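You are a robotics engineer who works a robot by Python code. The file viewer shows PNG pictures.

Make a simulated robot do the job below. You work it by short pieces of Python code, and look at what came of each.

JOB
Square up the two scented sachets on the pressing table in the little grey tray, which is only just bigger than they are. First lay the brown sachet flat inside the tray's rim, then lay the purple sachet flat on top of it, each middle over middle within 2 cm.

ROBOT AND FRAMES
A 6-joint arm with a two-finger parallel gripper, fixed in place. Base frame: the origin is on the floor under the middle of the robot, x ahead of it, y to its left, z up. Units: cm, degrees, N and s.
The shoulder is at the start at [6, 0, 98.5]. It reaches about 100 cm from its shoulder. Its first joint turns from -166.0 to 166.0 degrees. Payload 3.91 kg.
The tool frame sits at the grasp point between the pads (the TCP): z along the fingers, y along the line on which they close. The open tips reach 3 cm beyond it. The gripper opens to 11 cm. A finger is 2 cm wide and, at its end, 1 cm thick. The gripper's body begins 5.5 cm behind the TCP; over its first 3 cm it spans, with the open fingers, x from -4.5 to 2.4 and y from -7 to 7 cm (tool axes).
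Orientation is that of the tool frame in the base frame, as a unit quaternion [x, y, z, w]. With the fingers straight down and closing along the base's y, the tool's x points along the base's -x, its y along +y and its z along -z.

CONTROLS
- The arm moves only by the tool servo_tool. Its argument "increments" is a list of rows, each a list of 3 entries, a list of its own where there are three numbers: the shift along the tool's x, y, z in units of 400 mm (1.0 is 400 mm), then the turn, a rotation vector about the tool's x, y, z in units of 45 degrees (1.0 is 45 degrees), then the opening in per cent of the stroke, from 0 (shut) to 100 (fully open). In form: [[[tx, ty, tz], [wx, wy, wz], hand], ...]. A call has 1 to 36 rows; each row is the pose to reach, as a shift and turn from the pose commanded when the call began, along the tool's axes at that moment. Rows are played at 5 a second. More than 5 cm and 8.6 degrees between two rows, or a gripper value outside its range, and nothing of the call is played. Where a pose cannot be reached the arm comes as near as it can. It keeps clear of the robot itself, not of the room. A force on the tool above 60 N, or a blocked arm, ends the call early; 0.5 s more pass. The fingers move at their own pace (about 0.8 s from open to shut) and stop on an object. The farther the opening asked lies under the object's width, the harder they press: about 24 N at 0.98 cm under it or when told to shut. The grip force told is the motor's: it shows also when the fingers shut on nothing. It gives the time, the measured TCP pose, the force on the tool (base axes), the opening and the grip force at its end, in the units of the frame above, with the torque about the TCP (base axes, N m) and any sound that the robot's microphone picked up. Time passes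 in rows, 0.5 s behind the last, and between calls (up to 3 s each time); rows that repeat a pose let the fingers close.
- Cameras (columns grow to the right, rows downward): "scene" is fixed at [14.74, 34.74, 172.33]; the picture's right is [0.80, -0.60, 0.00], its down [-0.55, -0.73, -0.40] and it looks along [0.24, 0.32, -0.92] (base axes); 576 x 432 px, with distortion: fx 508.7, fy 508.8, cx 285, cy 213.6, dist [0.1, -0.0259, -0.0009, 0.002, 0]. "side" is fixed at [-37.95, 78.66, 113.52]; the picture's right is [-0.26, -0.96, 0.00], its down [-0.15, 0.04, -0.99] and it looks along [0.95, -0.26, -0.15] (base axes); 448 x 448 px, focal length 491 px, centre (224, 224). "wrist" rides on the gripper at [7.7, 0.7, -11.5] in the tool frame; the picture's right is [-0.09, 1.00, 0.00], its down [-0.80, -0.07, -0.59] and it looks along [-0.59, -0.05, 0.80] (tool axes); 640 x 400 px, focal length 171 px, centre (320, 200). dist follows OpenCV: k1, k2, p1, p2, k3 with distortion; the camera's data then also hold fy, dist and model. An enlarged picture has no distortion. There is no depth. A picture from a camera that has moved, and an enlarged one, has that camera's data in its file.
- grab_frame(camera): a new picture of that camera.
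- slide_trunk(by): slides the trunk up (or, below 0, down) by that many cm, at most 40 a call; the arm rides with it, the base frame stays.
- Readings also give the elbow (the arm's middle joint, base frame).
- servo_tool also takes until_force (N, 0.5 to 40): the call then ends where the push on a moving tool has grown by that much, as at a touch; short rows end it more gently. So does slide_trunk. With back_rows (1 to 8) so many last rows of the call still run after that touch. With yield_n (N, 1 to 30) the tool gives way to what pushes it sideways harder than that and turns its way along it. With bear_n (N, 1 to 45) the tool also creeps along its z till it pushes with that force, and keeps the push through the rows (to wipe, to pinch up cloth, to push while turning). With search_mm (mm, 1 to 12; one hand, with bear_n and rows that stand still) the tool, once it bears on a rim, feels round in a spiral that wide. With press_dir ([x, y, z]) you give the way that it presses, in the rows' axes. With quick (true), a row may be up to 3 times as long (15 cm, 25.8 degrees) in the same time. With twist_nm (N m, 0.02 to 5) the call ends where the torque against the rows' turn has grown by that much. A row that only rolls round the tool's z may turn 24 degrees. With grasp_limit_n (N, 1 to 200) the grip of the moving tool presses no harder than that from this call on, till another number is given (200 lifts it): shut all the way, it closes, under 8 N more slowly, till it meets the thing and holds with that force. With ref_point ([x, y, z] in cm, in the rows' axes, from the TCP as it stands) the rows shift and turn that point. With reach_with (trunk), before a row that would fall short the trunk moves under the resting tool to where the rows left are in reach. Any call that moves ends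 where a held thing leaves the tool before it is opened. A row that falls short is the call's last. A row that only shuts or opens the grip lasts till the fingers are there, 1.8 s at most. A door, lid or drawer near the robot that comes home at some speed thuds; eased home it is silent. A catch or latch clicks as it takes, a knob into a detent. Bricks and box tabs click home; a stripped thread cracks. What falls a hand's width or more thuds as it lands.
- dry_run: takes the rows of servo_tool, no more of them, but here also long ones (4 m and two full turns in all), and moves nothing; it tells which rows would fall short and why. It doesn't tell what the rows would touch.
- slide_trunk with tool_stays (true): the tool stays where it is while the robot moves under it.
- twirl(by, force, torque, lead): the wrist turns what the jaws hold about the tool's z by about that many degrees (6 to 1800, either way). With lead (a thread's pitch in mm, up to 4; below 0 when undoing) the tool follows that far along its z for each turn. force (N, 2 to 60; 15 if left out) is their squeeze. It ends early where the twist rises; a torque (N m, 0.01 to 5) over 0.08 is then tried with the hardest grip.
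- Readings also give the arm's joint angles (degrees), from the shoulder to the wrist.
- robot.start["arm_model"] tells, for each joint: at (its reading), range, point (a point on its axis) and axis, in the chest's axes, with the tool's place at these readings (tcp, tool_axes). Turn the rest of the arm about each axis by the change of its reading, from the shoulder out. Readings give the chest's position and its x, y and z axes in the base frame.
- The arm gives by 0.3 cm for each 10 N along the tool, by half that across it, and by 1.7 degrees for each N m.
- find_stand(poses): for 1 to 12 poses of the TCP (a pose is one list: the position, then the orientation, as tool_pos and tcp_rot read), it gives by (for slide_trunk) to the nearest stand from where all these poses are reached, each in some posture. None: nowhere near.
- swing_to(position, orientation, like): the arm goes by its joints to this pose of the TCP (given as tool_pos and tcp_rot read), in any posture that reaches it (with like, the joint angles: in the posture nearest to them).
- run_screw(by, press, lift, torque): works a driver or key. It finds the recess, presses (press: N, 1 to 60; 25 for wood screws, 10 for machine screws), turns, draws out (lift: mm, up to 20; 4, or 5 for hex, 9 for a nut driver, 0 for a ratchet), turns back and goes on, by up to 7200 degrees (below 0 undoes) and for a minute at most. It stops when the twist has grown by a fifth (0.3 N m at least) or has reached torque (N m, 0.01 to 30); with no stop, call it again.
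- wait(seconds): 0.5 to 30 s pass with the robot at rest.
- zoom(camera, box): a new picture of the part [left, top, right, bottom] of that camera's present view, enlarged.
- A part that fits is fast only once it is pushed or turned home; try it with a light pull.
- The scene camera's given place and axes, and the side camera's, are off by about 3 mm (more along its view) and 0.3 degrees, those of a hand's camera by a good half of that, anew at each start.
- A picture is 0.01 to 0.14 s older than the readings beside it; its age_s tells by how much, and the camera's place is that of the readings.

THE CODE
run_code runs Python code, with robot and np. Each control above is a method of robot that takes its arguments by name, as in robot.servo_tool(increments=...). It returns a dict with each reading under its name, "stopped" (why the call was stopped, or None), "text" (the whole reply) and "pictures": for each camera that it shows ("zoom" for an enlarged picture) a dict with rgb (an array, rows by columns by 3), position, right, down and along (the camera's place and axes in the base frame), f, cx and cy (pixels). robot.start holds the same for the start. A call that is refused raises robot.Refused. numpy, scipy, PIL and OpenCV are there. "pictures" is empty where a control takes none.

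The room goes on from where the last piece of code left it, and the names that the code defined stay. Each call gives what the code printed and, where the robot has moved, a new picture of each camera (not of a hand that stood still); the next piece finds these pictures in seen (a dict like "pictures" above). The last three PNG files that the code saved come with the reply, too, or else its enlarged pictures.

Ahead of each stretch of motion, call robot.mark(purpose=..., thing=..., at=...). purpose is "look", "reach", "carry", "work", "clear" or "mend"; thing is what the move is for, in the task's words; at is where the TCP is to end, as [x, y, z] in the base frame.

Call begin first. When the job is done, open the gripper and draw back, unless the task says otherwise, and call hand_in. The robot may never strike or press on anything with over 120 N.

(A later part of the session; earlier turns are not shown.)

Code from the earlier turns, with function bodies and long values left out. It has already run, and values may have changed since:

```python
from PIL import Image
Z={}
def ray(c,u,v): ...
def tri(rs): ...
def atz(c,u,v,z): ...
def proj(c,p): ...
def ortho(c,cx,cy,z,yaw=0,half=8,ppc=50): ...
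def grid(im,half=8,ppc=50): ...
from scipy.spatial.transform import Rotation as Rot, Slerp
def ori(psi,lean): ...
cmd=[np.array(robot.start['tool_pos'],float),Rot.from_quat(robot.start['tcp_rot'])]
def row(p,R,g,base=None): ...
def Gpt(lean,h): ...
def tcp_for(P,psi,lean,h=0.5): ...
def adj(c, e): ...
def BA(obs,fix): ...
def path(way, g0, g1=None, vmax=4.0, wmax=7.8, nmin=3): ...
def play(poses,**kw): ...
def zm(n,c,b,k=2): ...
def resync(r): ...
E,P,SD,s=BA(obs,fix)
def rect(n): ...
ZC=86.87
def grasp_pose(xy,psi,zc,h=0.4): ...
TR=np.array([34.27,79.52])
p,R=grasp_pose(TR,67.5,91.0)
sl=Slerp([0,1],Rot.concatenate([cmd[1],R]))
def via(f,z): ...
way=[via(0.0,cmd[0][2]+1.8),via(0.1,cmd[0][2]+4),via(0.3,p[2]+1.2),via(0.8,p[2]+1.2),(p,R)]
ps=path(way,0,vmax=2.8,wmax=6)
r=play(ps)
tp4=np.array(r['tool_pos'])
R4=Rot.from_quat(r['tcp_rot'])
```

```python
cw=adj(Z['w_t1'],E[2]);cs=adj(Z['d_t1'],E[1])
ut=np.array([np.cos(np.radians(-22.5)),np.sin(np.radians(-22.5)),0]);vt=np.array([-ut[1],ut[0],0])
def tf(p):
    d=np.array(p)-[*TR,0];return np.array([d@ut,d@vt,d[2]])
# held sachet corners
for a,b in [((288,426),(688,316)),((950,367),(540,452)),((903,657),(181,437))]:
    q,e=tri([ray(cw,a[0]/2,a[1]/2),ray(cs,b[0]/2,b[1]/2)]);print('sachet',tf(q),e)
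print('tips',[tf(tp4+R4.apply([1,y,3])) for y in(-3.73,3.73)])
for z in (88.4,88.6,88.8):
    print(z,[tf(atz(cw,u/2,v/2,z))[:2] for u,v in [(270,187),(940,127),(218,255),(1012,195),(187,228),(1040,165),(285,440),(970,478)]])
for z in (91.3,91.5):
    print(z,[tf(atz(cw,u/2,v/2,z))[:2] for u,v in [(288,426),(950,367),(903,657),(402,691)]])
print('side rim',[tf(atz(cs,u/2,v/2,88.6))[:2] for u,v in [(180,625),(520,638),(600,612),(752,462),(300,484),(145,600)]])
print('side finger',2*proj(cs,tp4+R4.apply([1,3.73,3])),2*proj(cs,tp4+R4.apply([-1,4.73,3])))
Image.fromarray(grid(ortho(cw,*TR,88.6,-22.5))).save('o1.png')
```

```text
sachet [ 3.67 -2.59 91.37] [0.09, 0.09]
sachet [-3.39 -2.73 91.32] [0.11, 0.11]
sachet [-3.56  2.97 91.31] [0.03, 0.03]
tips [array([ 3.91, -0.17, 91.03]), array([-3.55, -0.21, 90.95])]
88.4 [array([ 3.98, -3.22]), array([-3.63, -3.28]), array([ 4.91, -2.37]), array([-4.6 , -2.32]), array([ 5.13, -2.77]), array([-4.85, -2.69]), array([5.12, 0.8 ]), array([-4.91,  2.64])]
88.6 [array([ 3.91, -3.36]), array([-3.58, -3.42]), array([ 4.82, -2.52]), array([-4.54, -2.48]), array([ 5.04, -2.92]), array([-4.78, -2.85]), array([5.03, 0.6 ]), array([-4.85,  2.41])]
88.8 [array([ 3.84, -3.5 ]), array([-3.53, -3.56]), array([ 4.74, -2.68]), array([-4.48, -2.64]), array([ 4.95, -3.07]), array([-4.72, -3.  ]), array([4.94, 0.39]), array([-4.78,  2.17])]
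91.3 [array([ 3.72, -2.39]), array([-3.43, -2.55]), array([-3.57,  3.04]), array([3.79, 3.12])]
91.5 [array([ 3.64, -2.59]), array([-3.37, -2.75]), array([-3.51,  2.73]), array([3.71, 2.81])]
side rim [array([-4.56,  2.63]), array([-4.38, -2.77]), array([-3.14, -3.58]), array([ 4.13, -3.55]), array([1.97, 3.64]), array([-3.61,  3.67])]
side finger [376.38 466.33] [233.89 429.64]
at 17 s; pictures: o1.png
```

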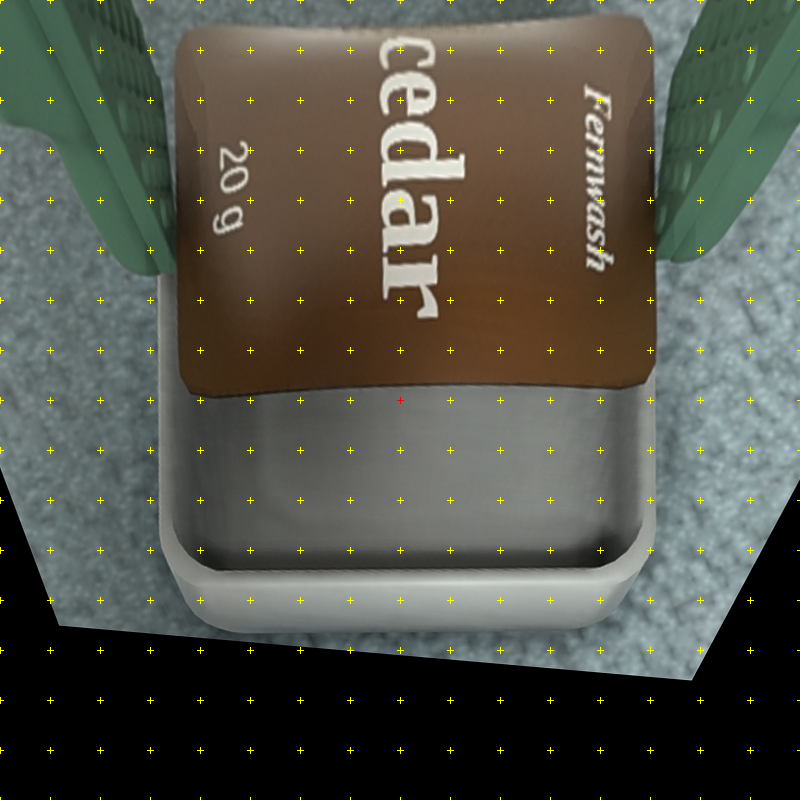

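```python
p=cmd[0]-0.12*vt+[0,0,-2.12]; R=Rot.from_euler('z',-0.4,degrees=True)*cmd[1]
robot.mark(purpose='carry',thing='brown sachet',at=list(map(float,p)))
r=play(path([(p,R)],0,vmax=0.6),until_force=2.5)
r5=r;tp5=np.array(r['tool_pos']);R5=Rot.from_quat(r['tcp_rot'])
print('tips',[tf(tp5+R5.apply([1,y,3])) for y in(-3.73,3.73)])
zm('w_t2','wrist',[232,110,408,220])
zm('d_t2','side',[35,265,135,365])
```

```text
clock: 18.6
tool_pos: [34.04, 78.74, 91.96]
tcp_rot: [-0.541, 0.812, 0.118, 0.184]
ft_force: [-0.1, 0.3, -0.1]
ft_torque: [-0.01, 0.01, 0.0]
finger_gap: 7.47
grip_force: 6.4
joint angles: [-75.8, 70.4, 0.0, 23.4, -4.5, 61.2, 9.7]
elbow: [15.36, 37.42, 117.71]
joints allow a turn about the tool's z of: [160.0, -180.0]
trunk travel left (down, up): [-40.0, 14.0]
chest position: [0.09, 0.22, 98.44]
chest axes: [[1.0, 0.0, -0.0003], [0.0, 1.0, -0.0028], [0.0003, 0.0028, 1.0]]
cmd [33.96 78.77 92.02] rot err [ 0.32 -0.25 -0.32]
tips [array([ 3.84, -0.45, 88.85]), array([-3.62, -0.42, 88.79])]
at 19 s; pictures: scene, wrist, side, w_t2.png, d_t2.png
```

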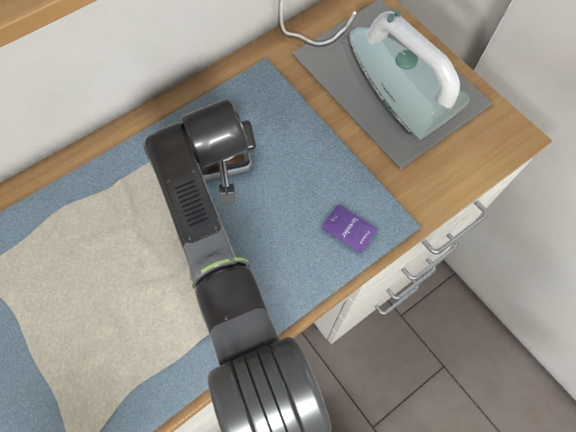

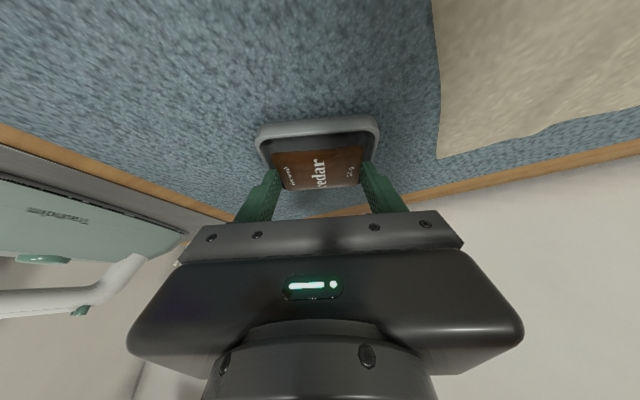

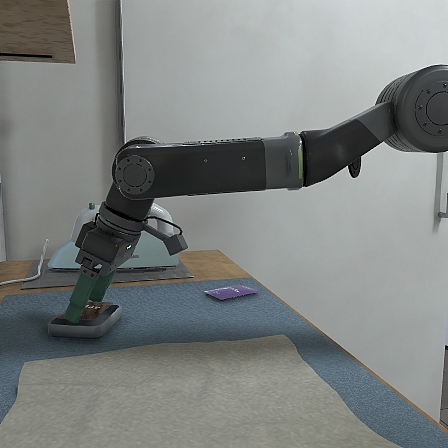

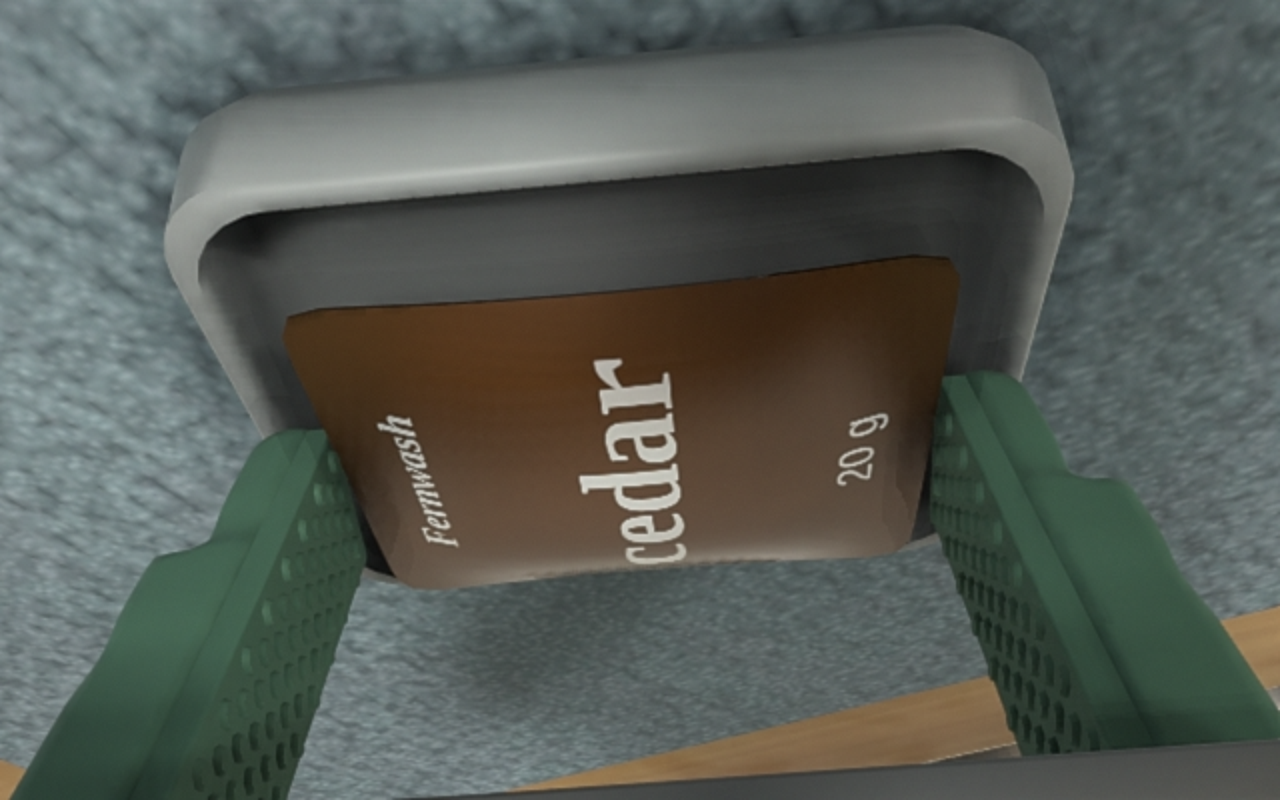

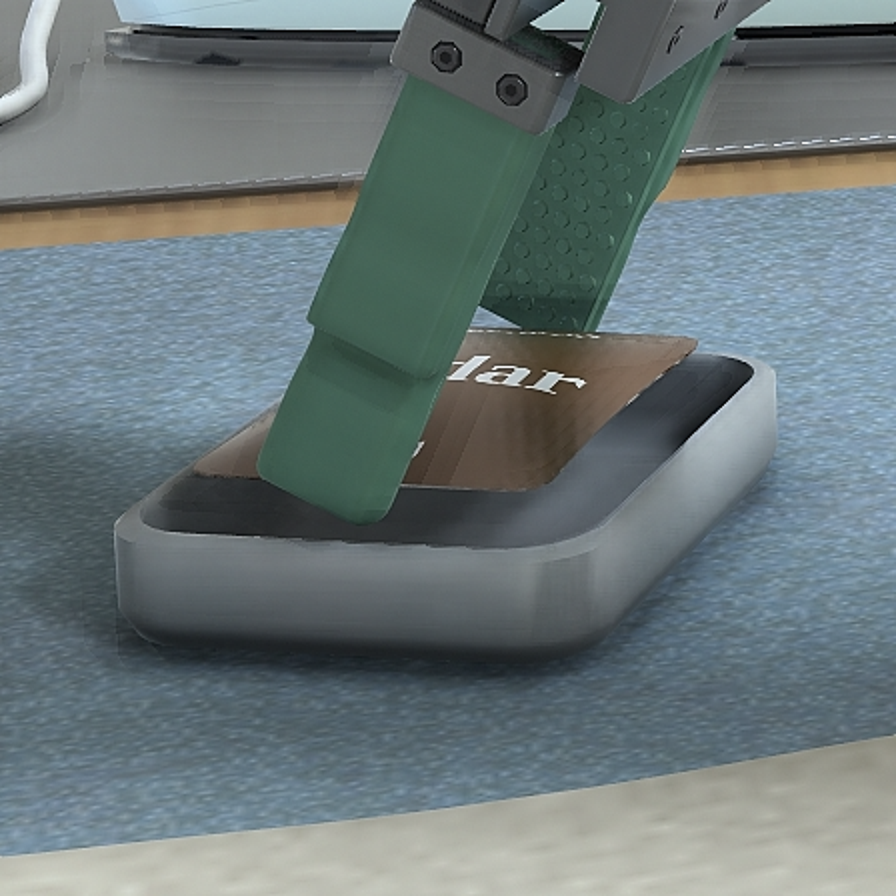

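```python
robot.mark(purpose='clear',thing='brown sachet',at=list(map(float,cmd[0])))
r=play([(cmd[0],cmd[1],g) for g in (72,77,82,87)])
r6=r
zm('w_t3','wrist',[232,110,408,220])
zm('d_t3','side',[35,265,135,365])
zm('s_pu2','scene',[305,190,401,270],1)
```

```text
clock: 19.7
tool_pos: [34.15, 78.92, 92.09]
tcp_rot: [-0.542, 0.812, 0.116, 0.183]
ft_force: [-0.7, -0.2, 0.0]
mean force: [-0.06, 0.07, 0.07]
ft_torque: [0.01, -0.02, -0.05]
finger_gap: 9.6
grip_force: 0.0
joint angles: [-75.8, 70.6, 0.0, 22.8, -4.5, 61.9, 9.7]
elbow: [15.71, 37.6, 117.34]
joints allow a turn about the tool's z of: [160.0, -180.0]
trunk travel left (down, up): [-40.0, 14.0]
chest position: [0.09, 0.22, 98.44]
chest axes: [[1.0, 0.0, -0.0003], [0.0, 1.0, -0.0027], [0.0003, 0.0027, 1.0]]
cmd [33.96 78.77 92.02] rot err [ 0.43 -0.02 -0.44]
at 20 s; pictures: scene, wrist, side, w_t3.png, d_t3.png, s_pu2.png
```

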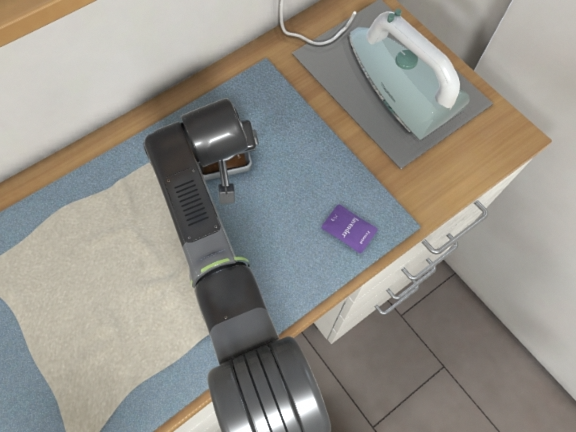

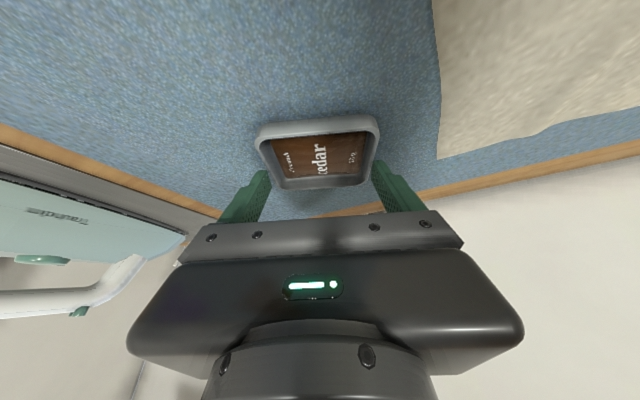

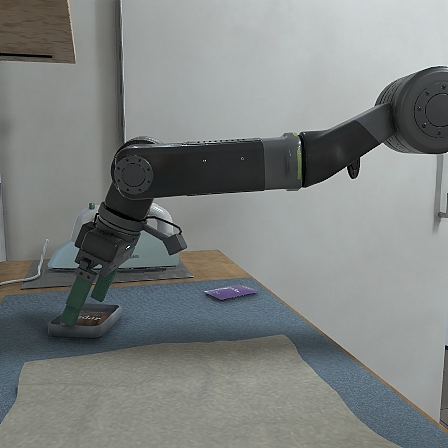

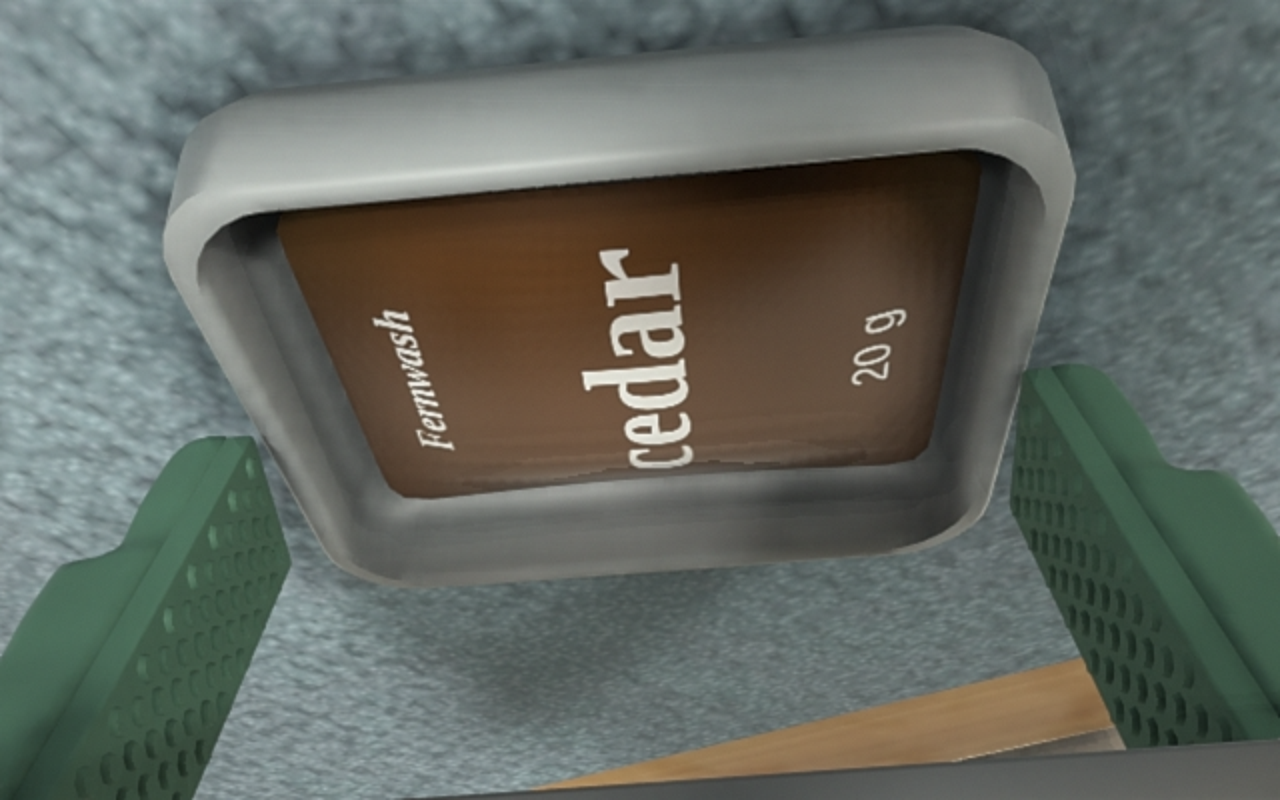

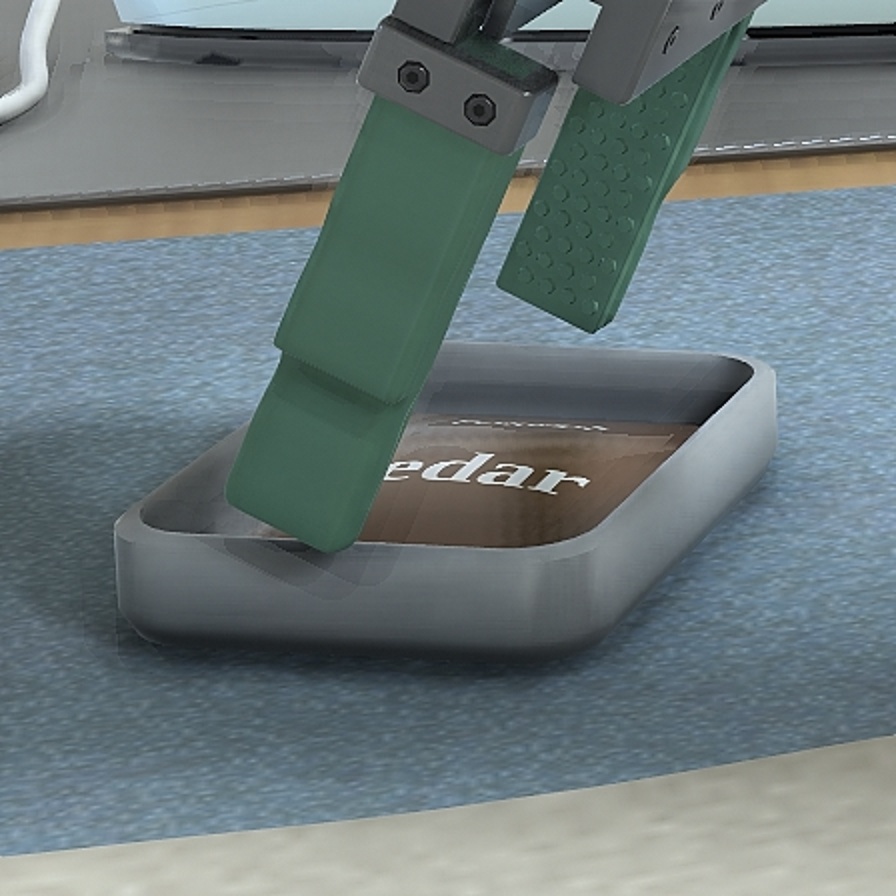

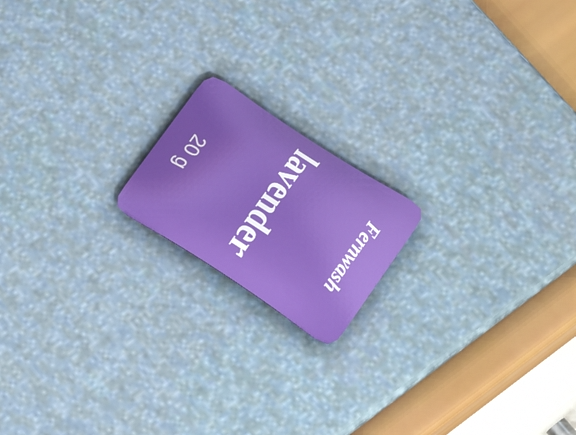

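```python
PU=np.array([44.17,54.31])
p,R=grasp_pose(PU,17.9,89.6)
sl=Slerp([0,1],Rot.concatenate([cmd[1],R]))
way=[via(0.02,cmd[0][2]+1.6),via(0.18,cmd[0][2]+3.0),via(0.8,cmd[0][2]+2.6),(p,R)]
ps=path(way,87,93,vmax=3.0,wmax=6.5);print(len(ps),robot.dry_run(increments=[row(*q) for q in ps])['text'])
robot.mark(purpose='reach',thing='purple sachet',at=list(map(float,p)))
r=play(ps)
r7=r;tp7=np.array(r['tool_pos']);R7=Rot.from_quat(r['tcp_rot'])
zm('w_pu4','wrist',[240,100,400,200])
zm('s_tray3','scene',[175,115,271,195])
Image.fromarray(grid(ortho(adj(Z['s_tray3'],E[0]),*TR,87.6,-22.5))).save('o2.png')
for i in range(4):print(i,2*proj(adj(Z['w_pu4'],E[2]),P['pu%d'%i]))
```

```text
13 every row is in reach
clock: 23.2
tool_pos: [43.6, 54.08, 92.76]
tcp_rot: [-0.154, 0.963, 0.035, 0.218]
ft_force: [0.1, -0.8, 0.7]
ft_torque: [0.03, -0.04, -0.02]
finger_gap: 10.76
grip_force: 0.0
joint angles: [-66.0, 47.7, 0.0, 72.0, -26.4, 45.7, 64.1]
elbow: [17.8, 25.92, 130.94]
joints allow a turn about the tool's z of: [100.0, -230.0]
trunk travel left (down, up): [-40.0, 14.0]
chest position: [-0.0, 0.22, 98.55]
chest axes: [[1.0, 0.0, -0.0005], [0.0, 1.0, -0.0019], [0.0005, 0.0019, 1.0]]
cmd [43.51 54.1  92.74] rot err [-0.13 -0.51 -0.24]
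0 [346.45 551.23]
1 [204.37 214.72]
2 [992.5  146.12]
3 [929.4  508.32]
at 23 s; pictures: scene, wrist, side, w_pu4.png, s_tray3.png, o2.png
```

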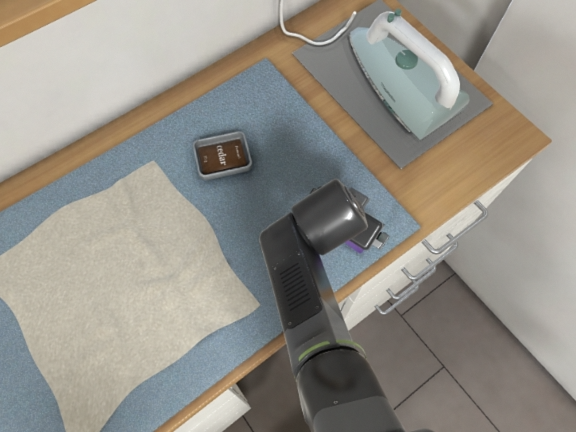

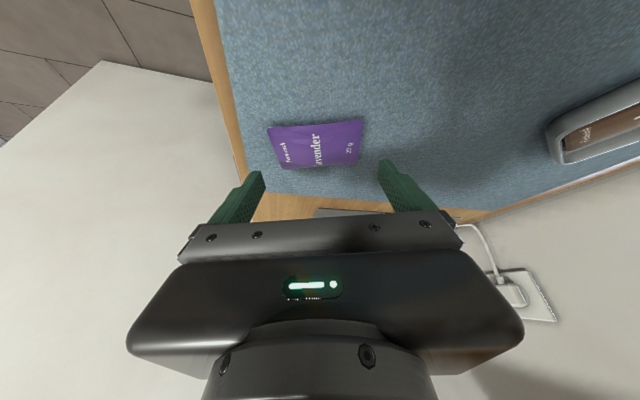

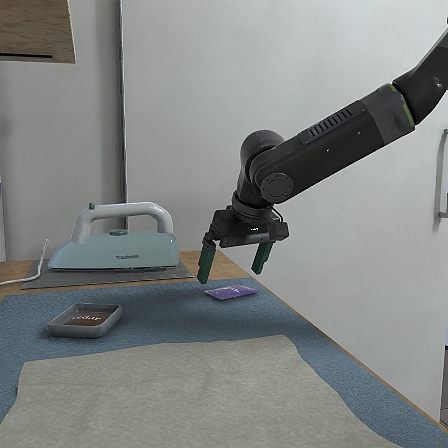

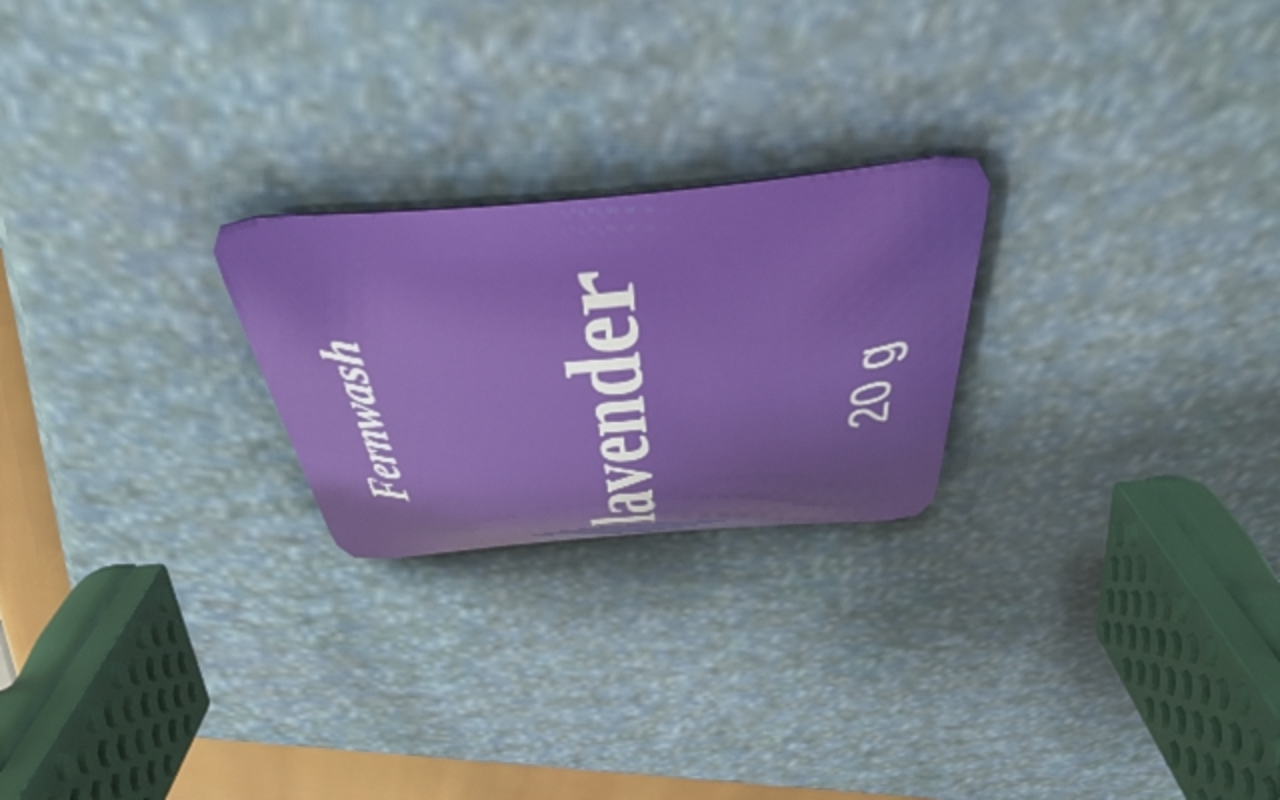

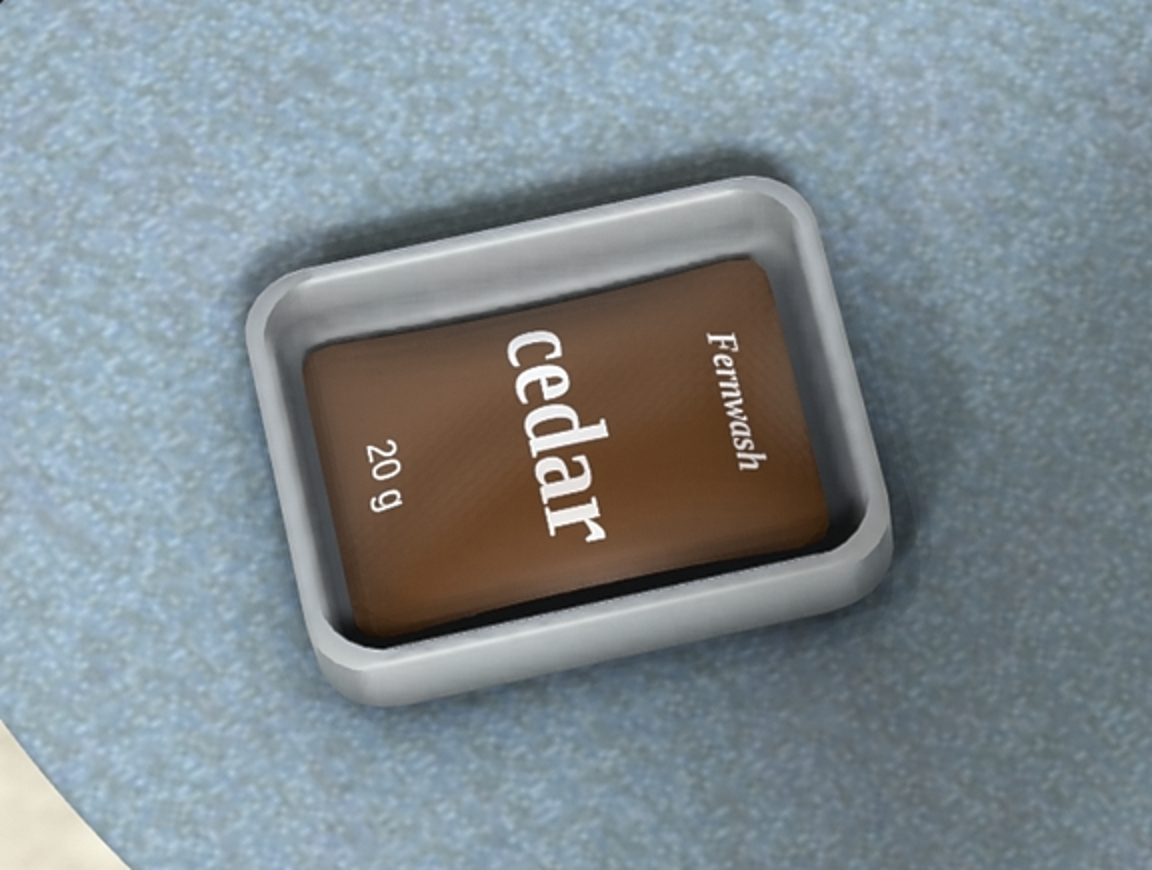

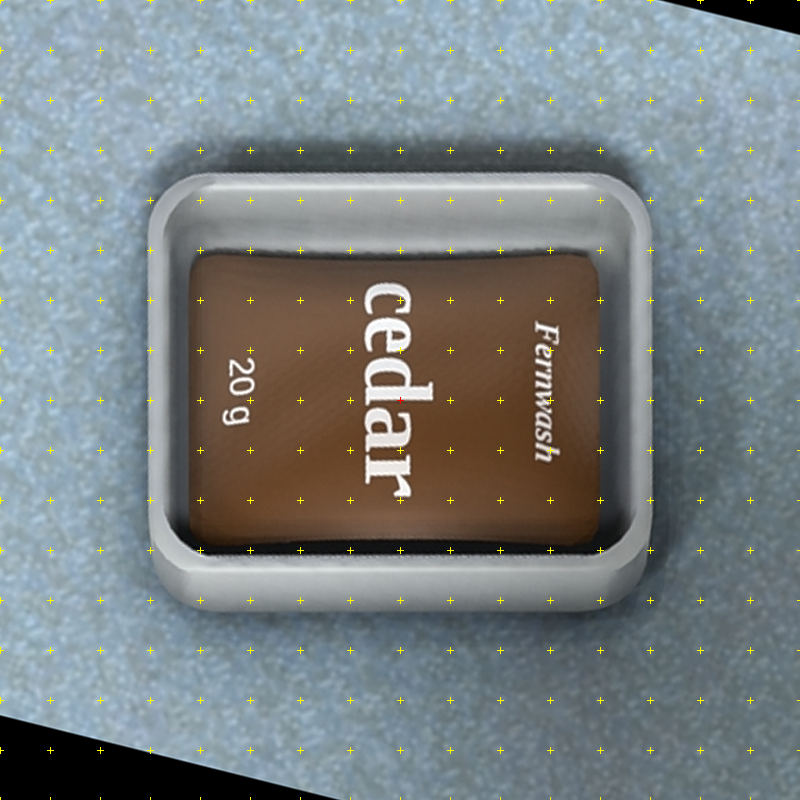

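```python
q=np.array([atz(adj(Z['w_pu4'],E[2]),u/2,v/2,87.27) for u,v in [(342,551),(218,227),(979,158),(928,512)]]);print(q.mean(0),q)
p,R=grasp_pose(q.mean(0)[:2],17.9,ZC+0.03)
robot.mark(purpose='reach',thing='purple sachet',at=list(map(float,p)))
r=play(path([(p,R)],91,vmax=0.9),until_force=4)
r8=r;tp8=np.array(r['tool_pos']);R8=Rot.from_quat(r['tcp_rot'])
print([tp8+R8.apply([1,y,3]) for y in(-5,5)])
zm('w_pu5','wrist',[240,120,400,220])
```

```text
[44.25 54.3  87.27] [[48.1  51.2  87.27]
 [42.88 49.63 87.27]
 [40.36 57.28 87.27]
 [45.66 59.1  87.27]]
clock: 24.7
tool_pos: [43.83, 54.15, 90.18]
tcp_rot: [-0.154, 0.963, 0.034, 0.218]
ft_force: [0.3, 0.0, -1.1]
ft_torque: [-0.02, 0.01, 0.03]
finger_gap: 10.1
grip_force: 0.0
joint angles: [-65.7, 49.8, 0.0, 73.2, -27.9, 42.7, 65.9]
elbow: [18.0, 26.8, 129.96]
joints allow a turn about the tool's z of: [100.0, -240.0]
trunk travel left (down, up): [-40.0, 14.0]
chest position: [0.01, 0.23, 98.55]
chest axes: [[1.0, 0.0, -0.0005], [0.0, 1.0, -0.002], [0.0005, 0.002, 1.0]]
cmd [43.59 54.09 90.04] rot err [-0.02 -0.5  -0.27]
[array([45.76, 49.51, 87.05]), array([42.64, 59.02, 87.03])]
at 25 s; pictures: scene, wrist, side, w_pu5.png
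```

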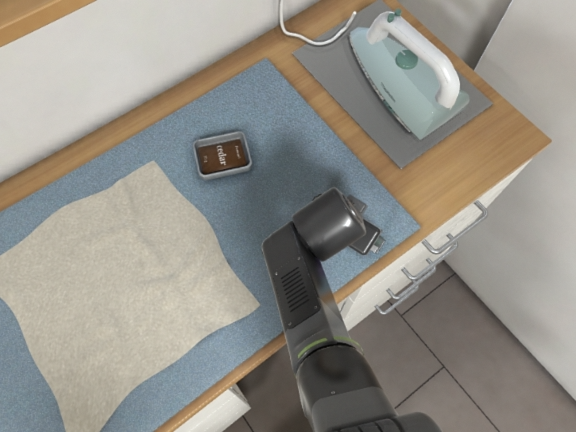

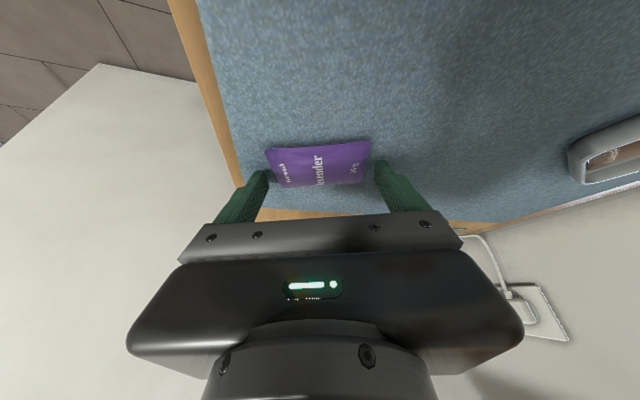

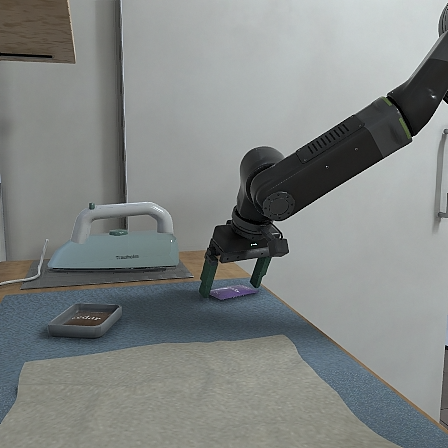

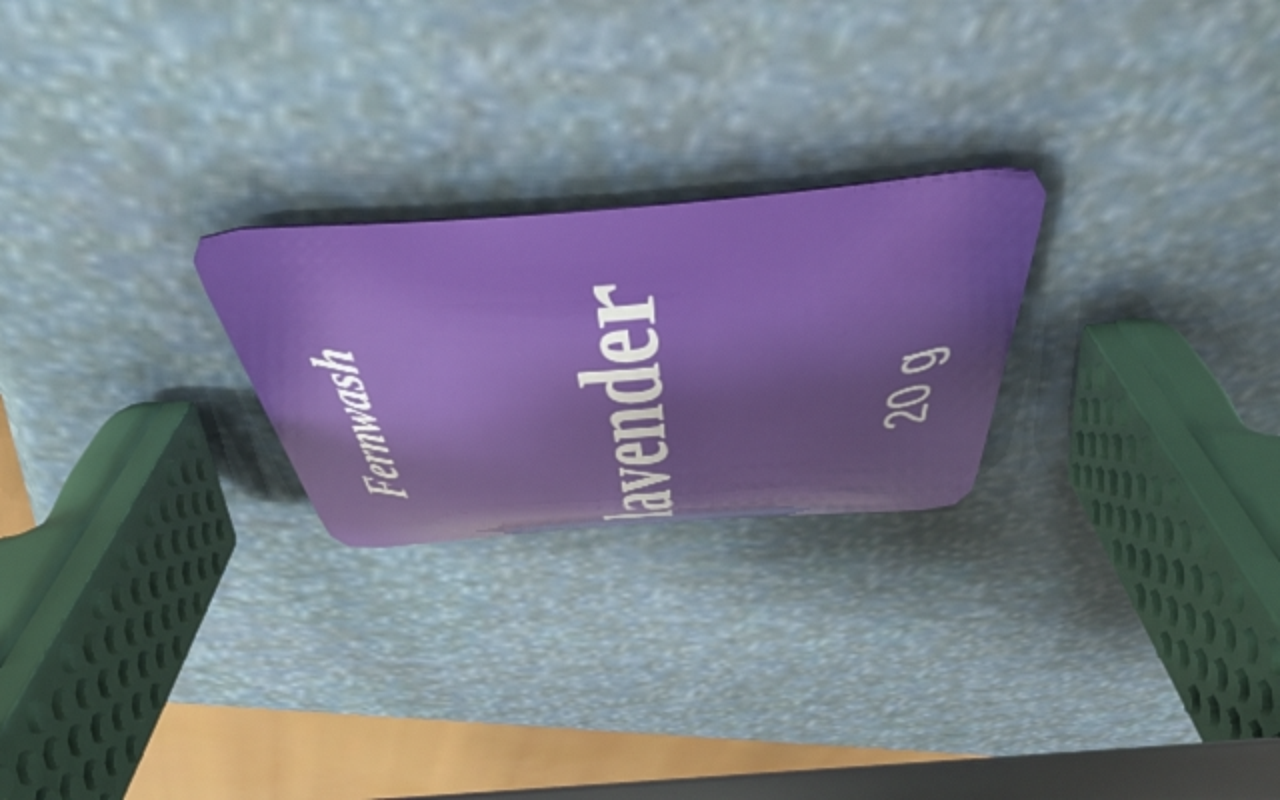

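```python
d=np.array([np.cos(np.radians(17.9)),np.sin(np.radians(17.9)),0])
p=cmd[0]-0.18*d+[0,0,-0.1];R=cmd[1]
robot.mark(purpose='reach',thing='purple sachet',at=list(map(float,p)))
r=play([(p,R,84),(p,R,0)],grasp_limit_n=8)
zm('w_pu6','wrist',[240,120,400,220])
zm('d_h6','side',[190,255,275,340])
```

```text
clock: 26.7
tool_pos: [43.72, 54.01, 90.13]
tcp_rot: [-0.154, 0.963, 0.033, 0.217]
ft_force: [0.8, 0.3, 0.7]
ft_torque: [-0.03, -0.01, 0.03]
finger_gap: 8.03
grip_force: 4.3
joint angles: [-65.9, 49.7, 0.0, 73.6, -28.1, 42.5, 66.2]
elbow: [18.27, 26.89, 130.22]
joints allow a turn about the tool's z of: [100.0, -240.0]
trunk travel left (down, up): [-40.0, 14.0]
chest position: [-0.0, 0.21, 98.55]
chest axes: [[1.0, 0.0, -0.0004], [0.0, 1.0, -0.0018], [0.0004, 0.0018, 1.0]]
cmd [43.42 54.03 89.94] rot err [ 0.07 -0.37 -0.29]
at 27 s; pictures: scene, wrist, side, w_pu6.png, d_h6.png
```

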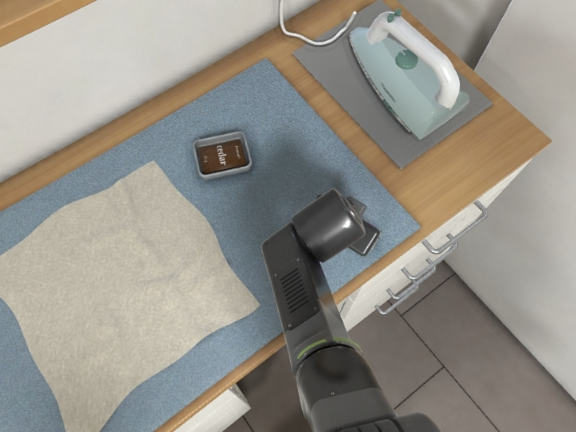

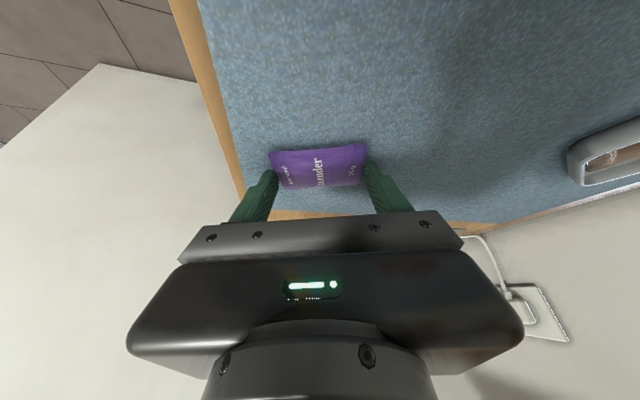

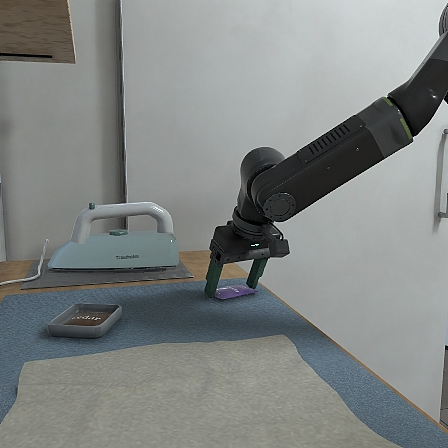

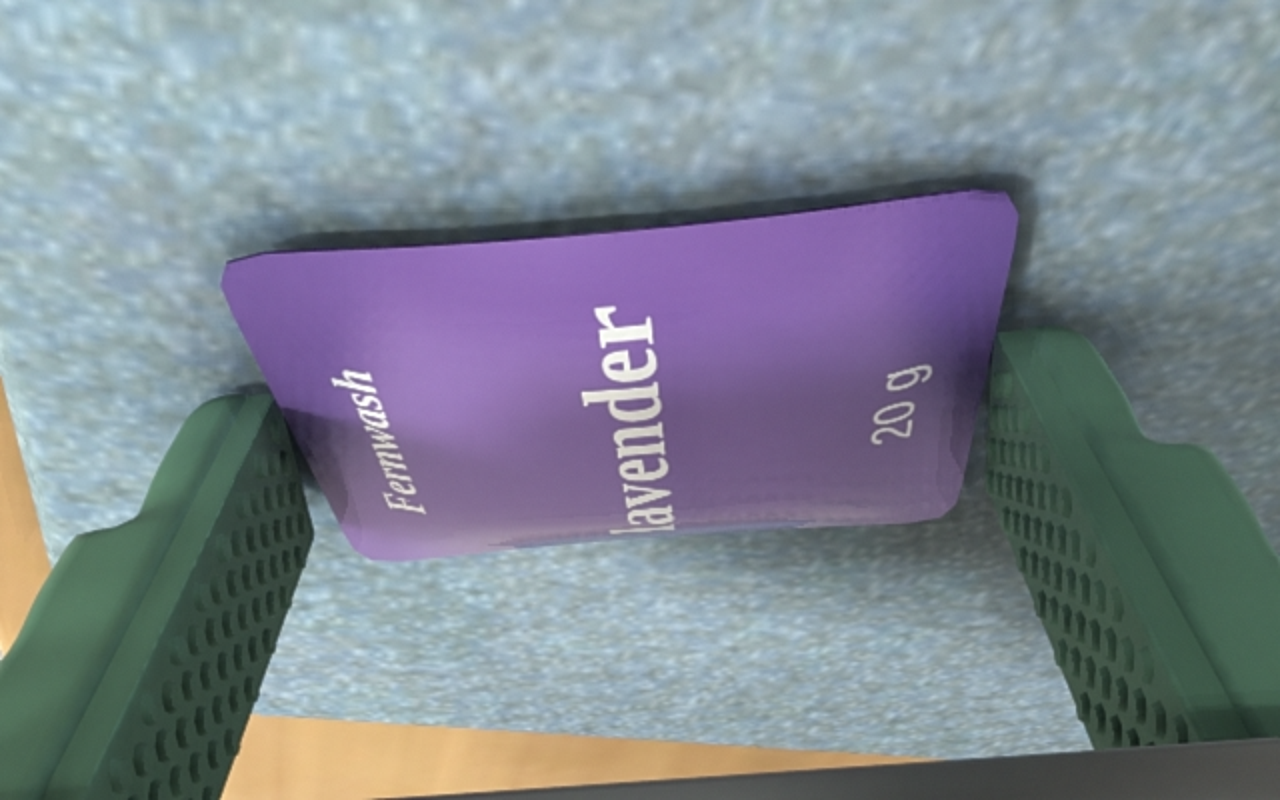

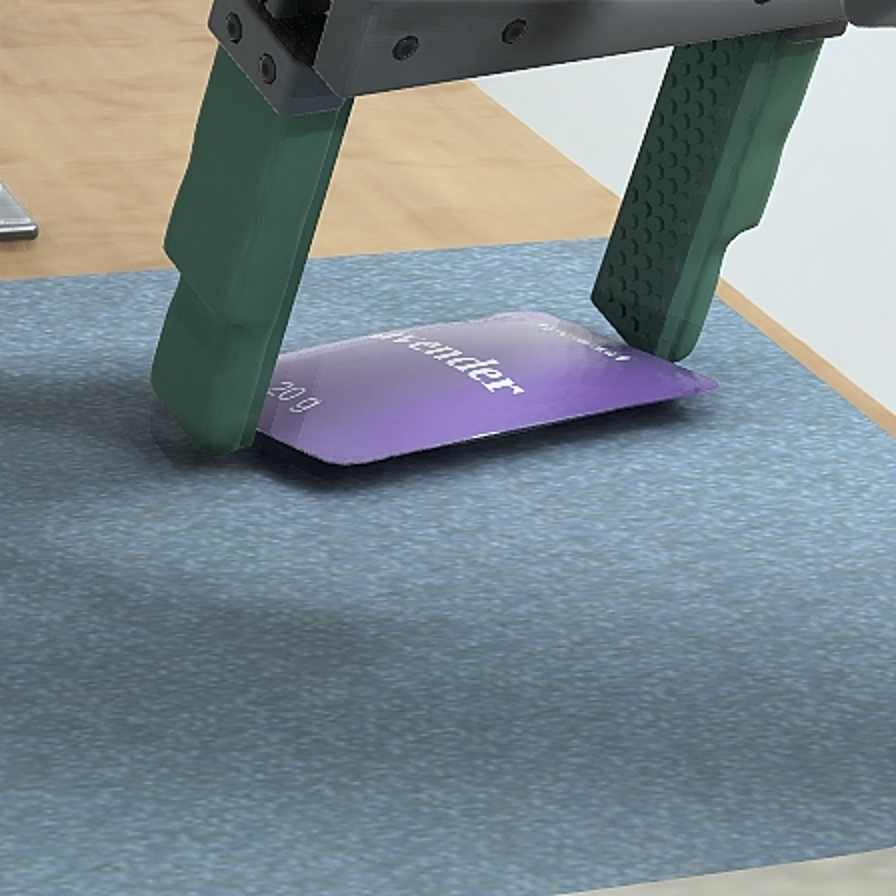

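```python
p,R=grasp_pose(TR-0.1*ut[:2]-0.05*vt[:2],67.1,90.8)
sl=Slerp([0,1],Rot.concatenate([cmd[1],R]))
way=[via(0.0,cmd[0][2]+1.8),via(0.1,cmd[0][2]+4),via(0.3,p[2]+1.3),via(0.8,p[2]+1.3),(p,R)]
ps=path(way,0,vmax=2.8,wmax=6);print(len(ps),robot.dry_run(increments=[row(*q) for q in ps])['text'])
robot.mark(purpose='carry',thing='purple sachet',at=list(map(float,p)))
r=play(ps)
r9=r;tp9=np.array(r['tool_pos']);R9=Rot.from_quat(r['tcp_rot'])
zm('w_t4','wrist',[232,95,408,205])
zm('d_t4','side',[35,255,135,355])
print('tips',[tf(tp9+R9.apply([1,y,3])) for y in(-3.73,3.73)])
```

```text
14 every row is in reach
clock: 30.0
tool_pos: [33.89, 78.93, 93.92]
tcp_rot: [-0.541, 0.812, 0.12, 0.184]
ft_force: [0.5, 0.0, -0.1]
ft_torque: [0.0, -0.01, -0.03]
finger_gap: 7.5
grip_force: 6.5
joint angles: [-75.9, 69.6, 0.0, 21.9, -4.2, 63.4, 9.5]
elbow: [15.3, 37.48, 118.01]
joints allow a turn about the tool's z of: [160.0, -180.0]
trunk travel left (down, up): [-40.0, 14.0]
chest position: [-0.02, 0.2, 98.55]
chest axes: [[1.0, 0.0, -0.0003], [0.0, 1.0, -0.0027], [0.0003, 0.0027, 1.0]]
cmd [33.89 78.87 93.94] rot err [ 0.14 -0.38 -0.28]
tips [array([ 3.62, -0.32, 90.8 ]), array([-3.84, -0.3 , 90.77])]
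at 30 s; pictures: scene, wrist, side, w_t4.png, d_t4.png
```

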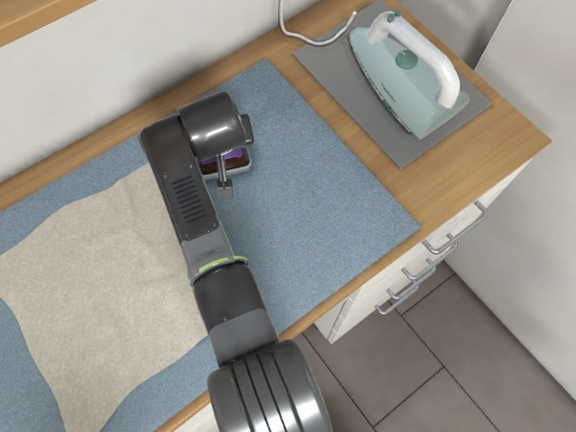

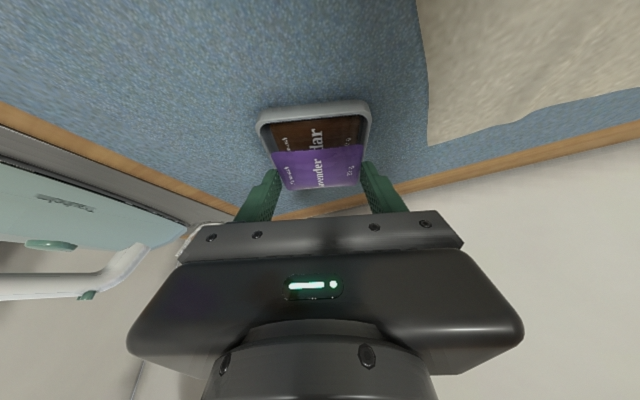

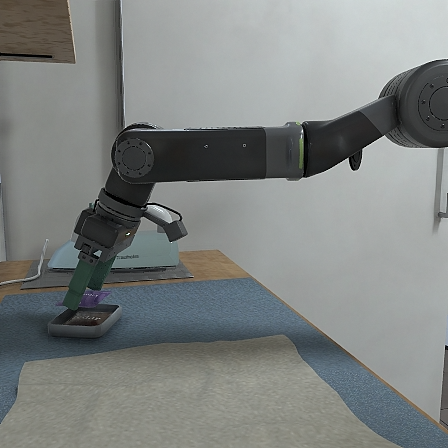

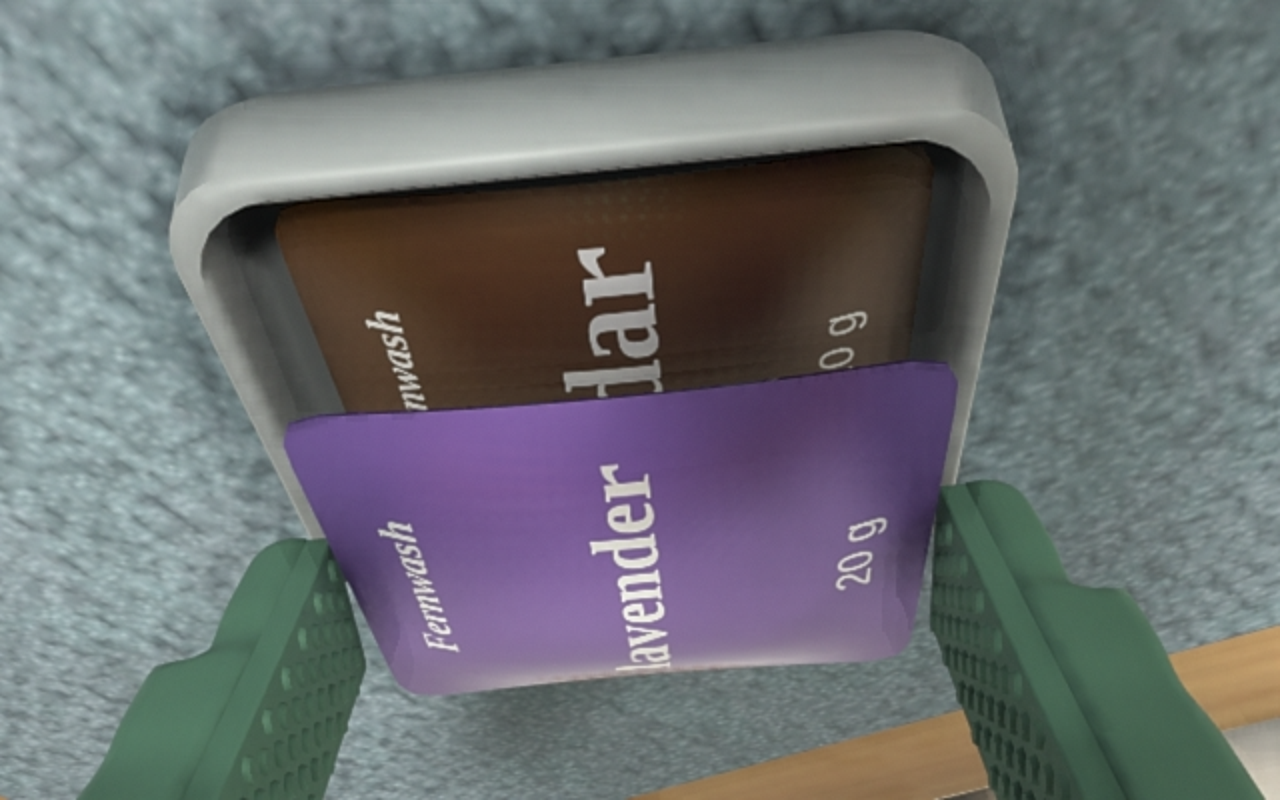

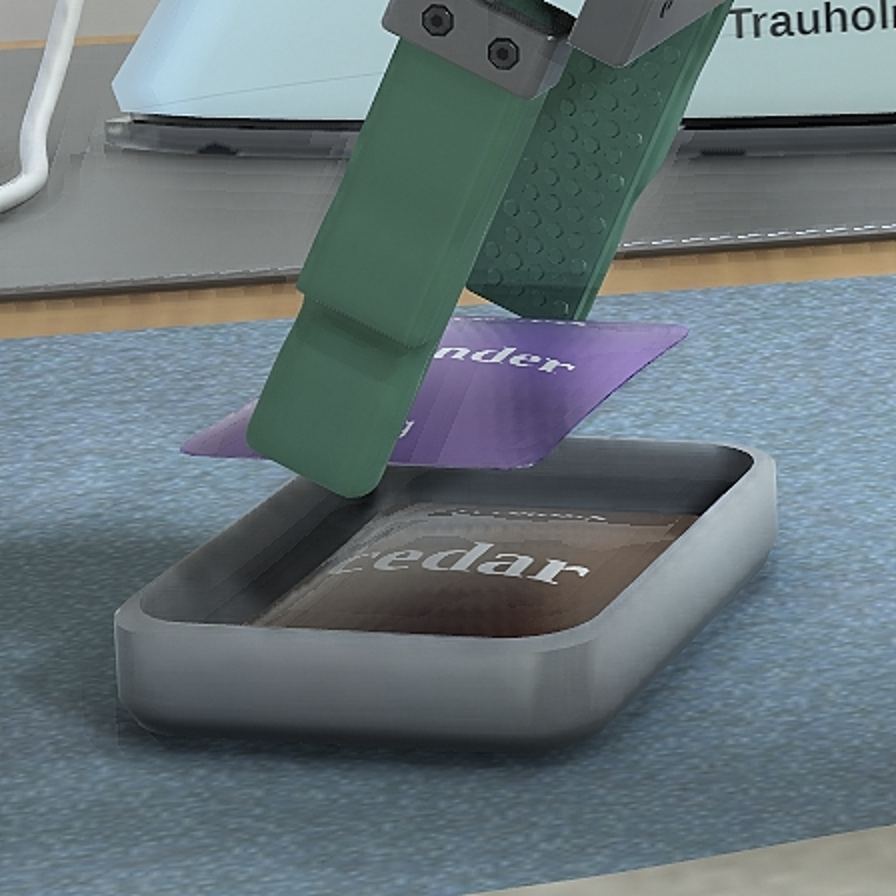

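```python
p=cmd[0]+0.13*ut+[0,0,-1.98]; R=cmd[1]
robot.mark(purpose='carry',thing='purple sachet',at=list(map(float,p)))
r=play(path([(p,R)],0,vmax=0.6),until_force=2.5)
r10=r;tp10=np.array(r['tool_pos']);R10=Rot.from_quat(r['tcp_rot'])
print('tips',[tf(tp10+R10.apply([1,y,3])) for y in(-3.73,3.73)])
zm('w_t5','wrist',[232,110,408,220])
zm('d_t5','side',[35,265,135,365])
```

```text
clock: 31.3
tool_pos: [34.2, 78.76, 91.96]
tcp_rot: [-0.54, 0.812, 0.12, 0.184]
ft_force: [0.6, -0.1, -0.2]
ft_torque: [-0.01, -0.04, -0.03]
finger_gap: 7.5
grip_force: 7.0
joint angles: [-75.7, 70.1, 0.0, 24.0, -4.2, 60.8, 9.6]
elbow: [15.46, 37.58, 117.94]
joints allow a turn about the tool's z of: [160.0, -180.0]
trunk travel left (down, up): [-40.0, 14.0]
chest position: [-0.02, 0.21, 98.55]
chest axes: [[1.0, 0.0, -0.0003], [0.0, 1.0, -0.0028], [0.0003, 0.0028, 1.0]]
cmd [34.01 78.82 91.96] rot err [ 0.16 -0.39 -0.18]
tips [array([ 3.97, -0.37, 88.84]), array([-3.49, -0.33, 88.81])]
at 31 s; pictures: scene, wrist, side, w_t5.png, d_t5.png
```

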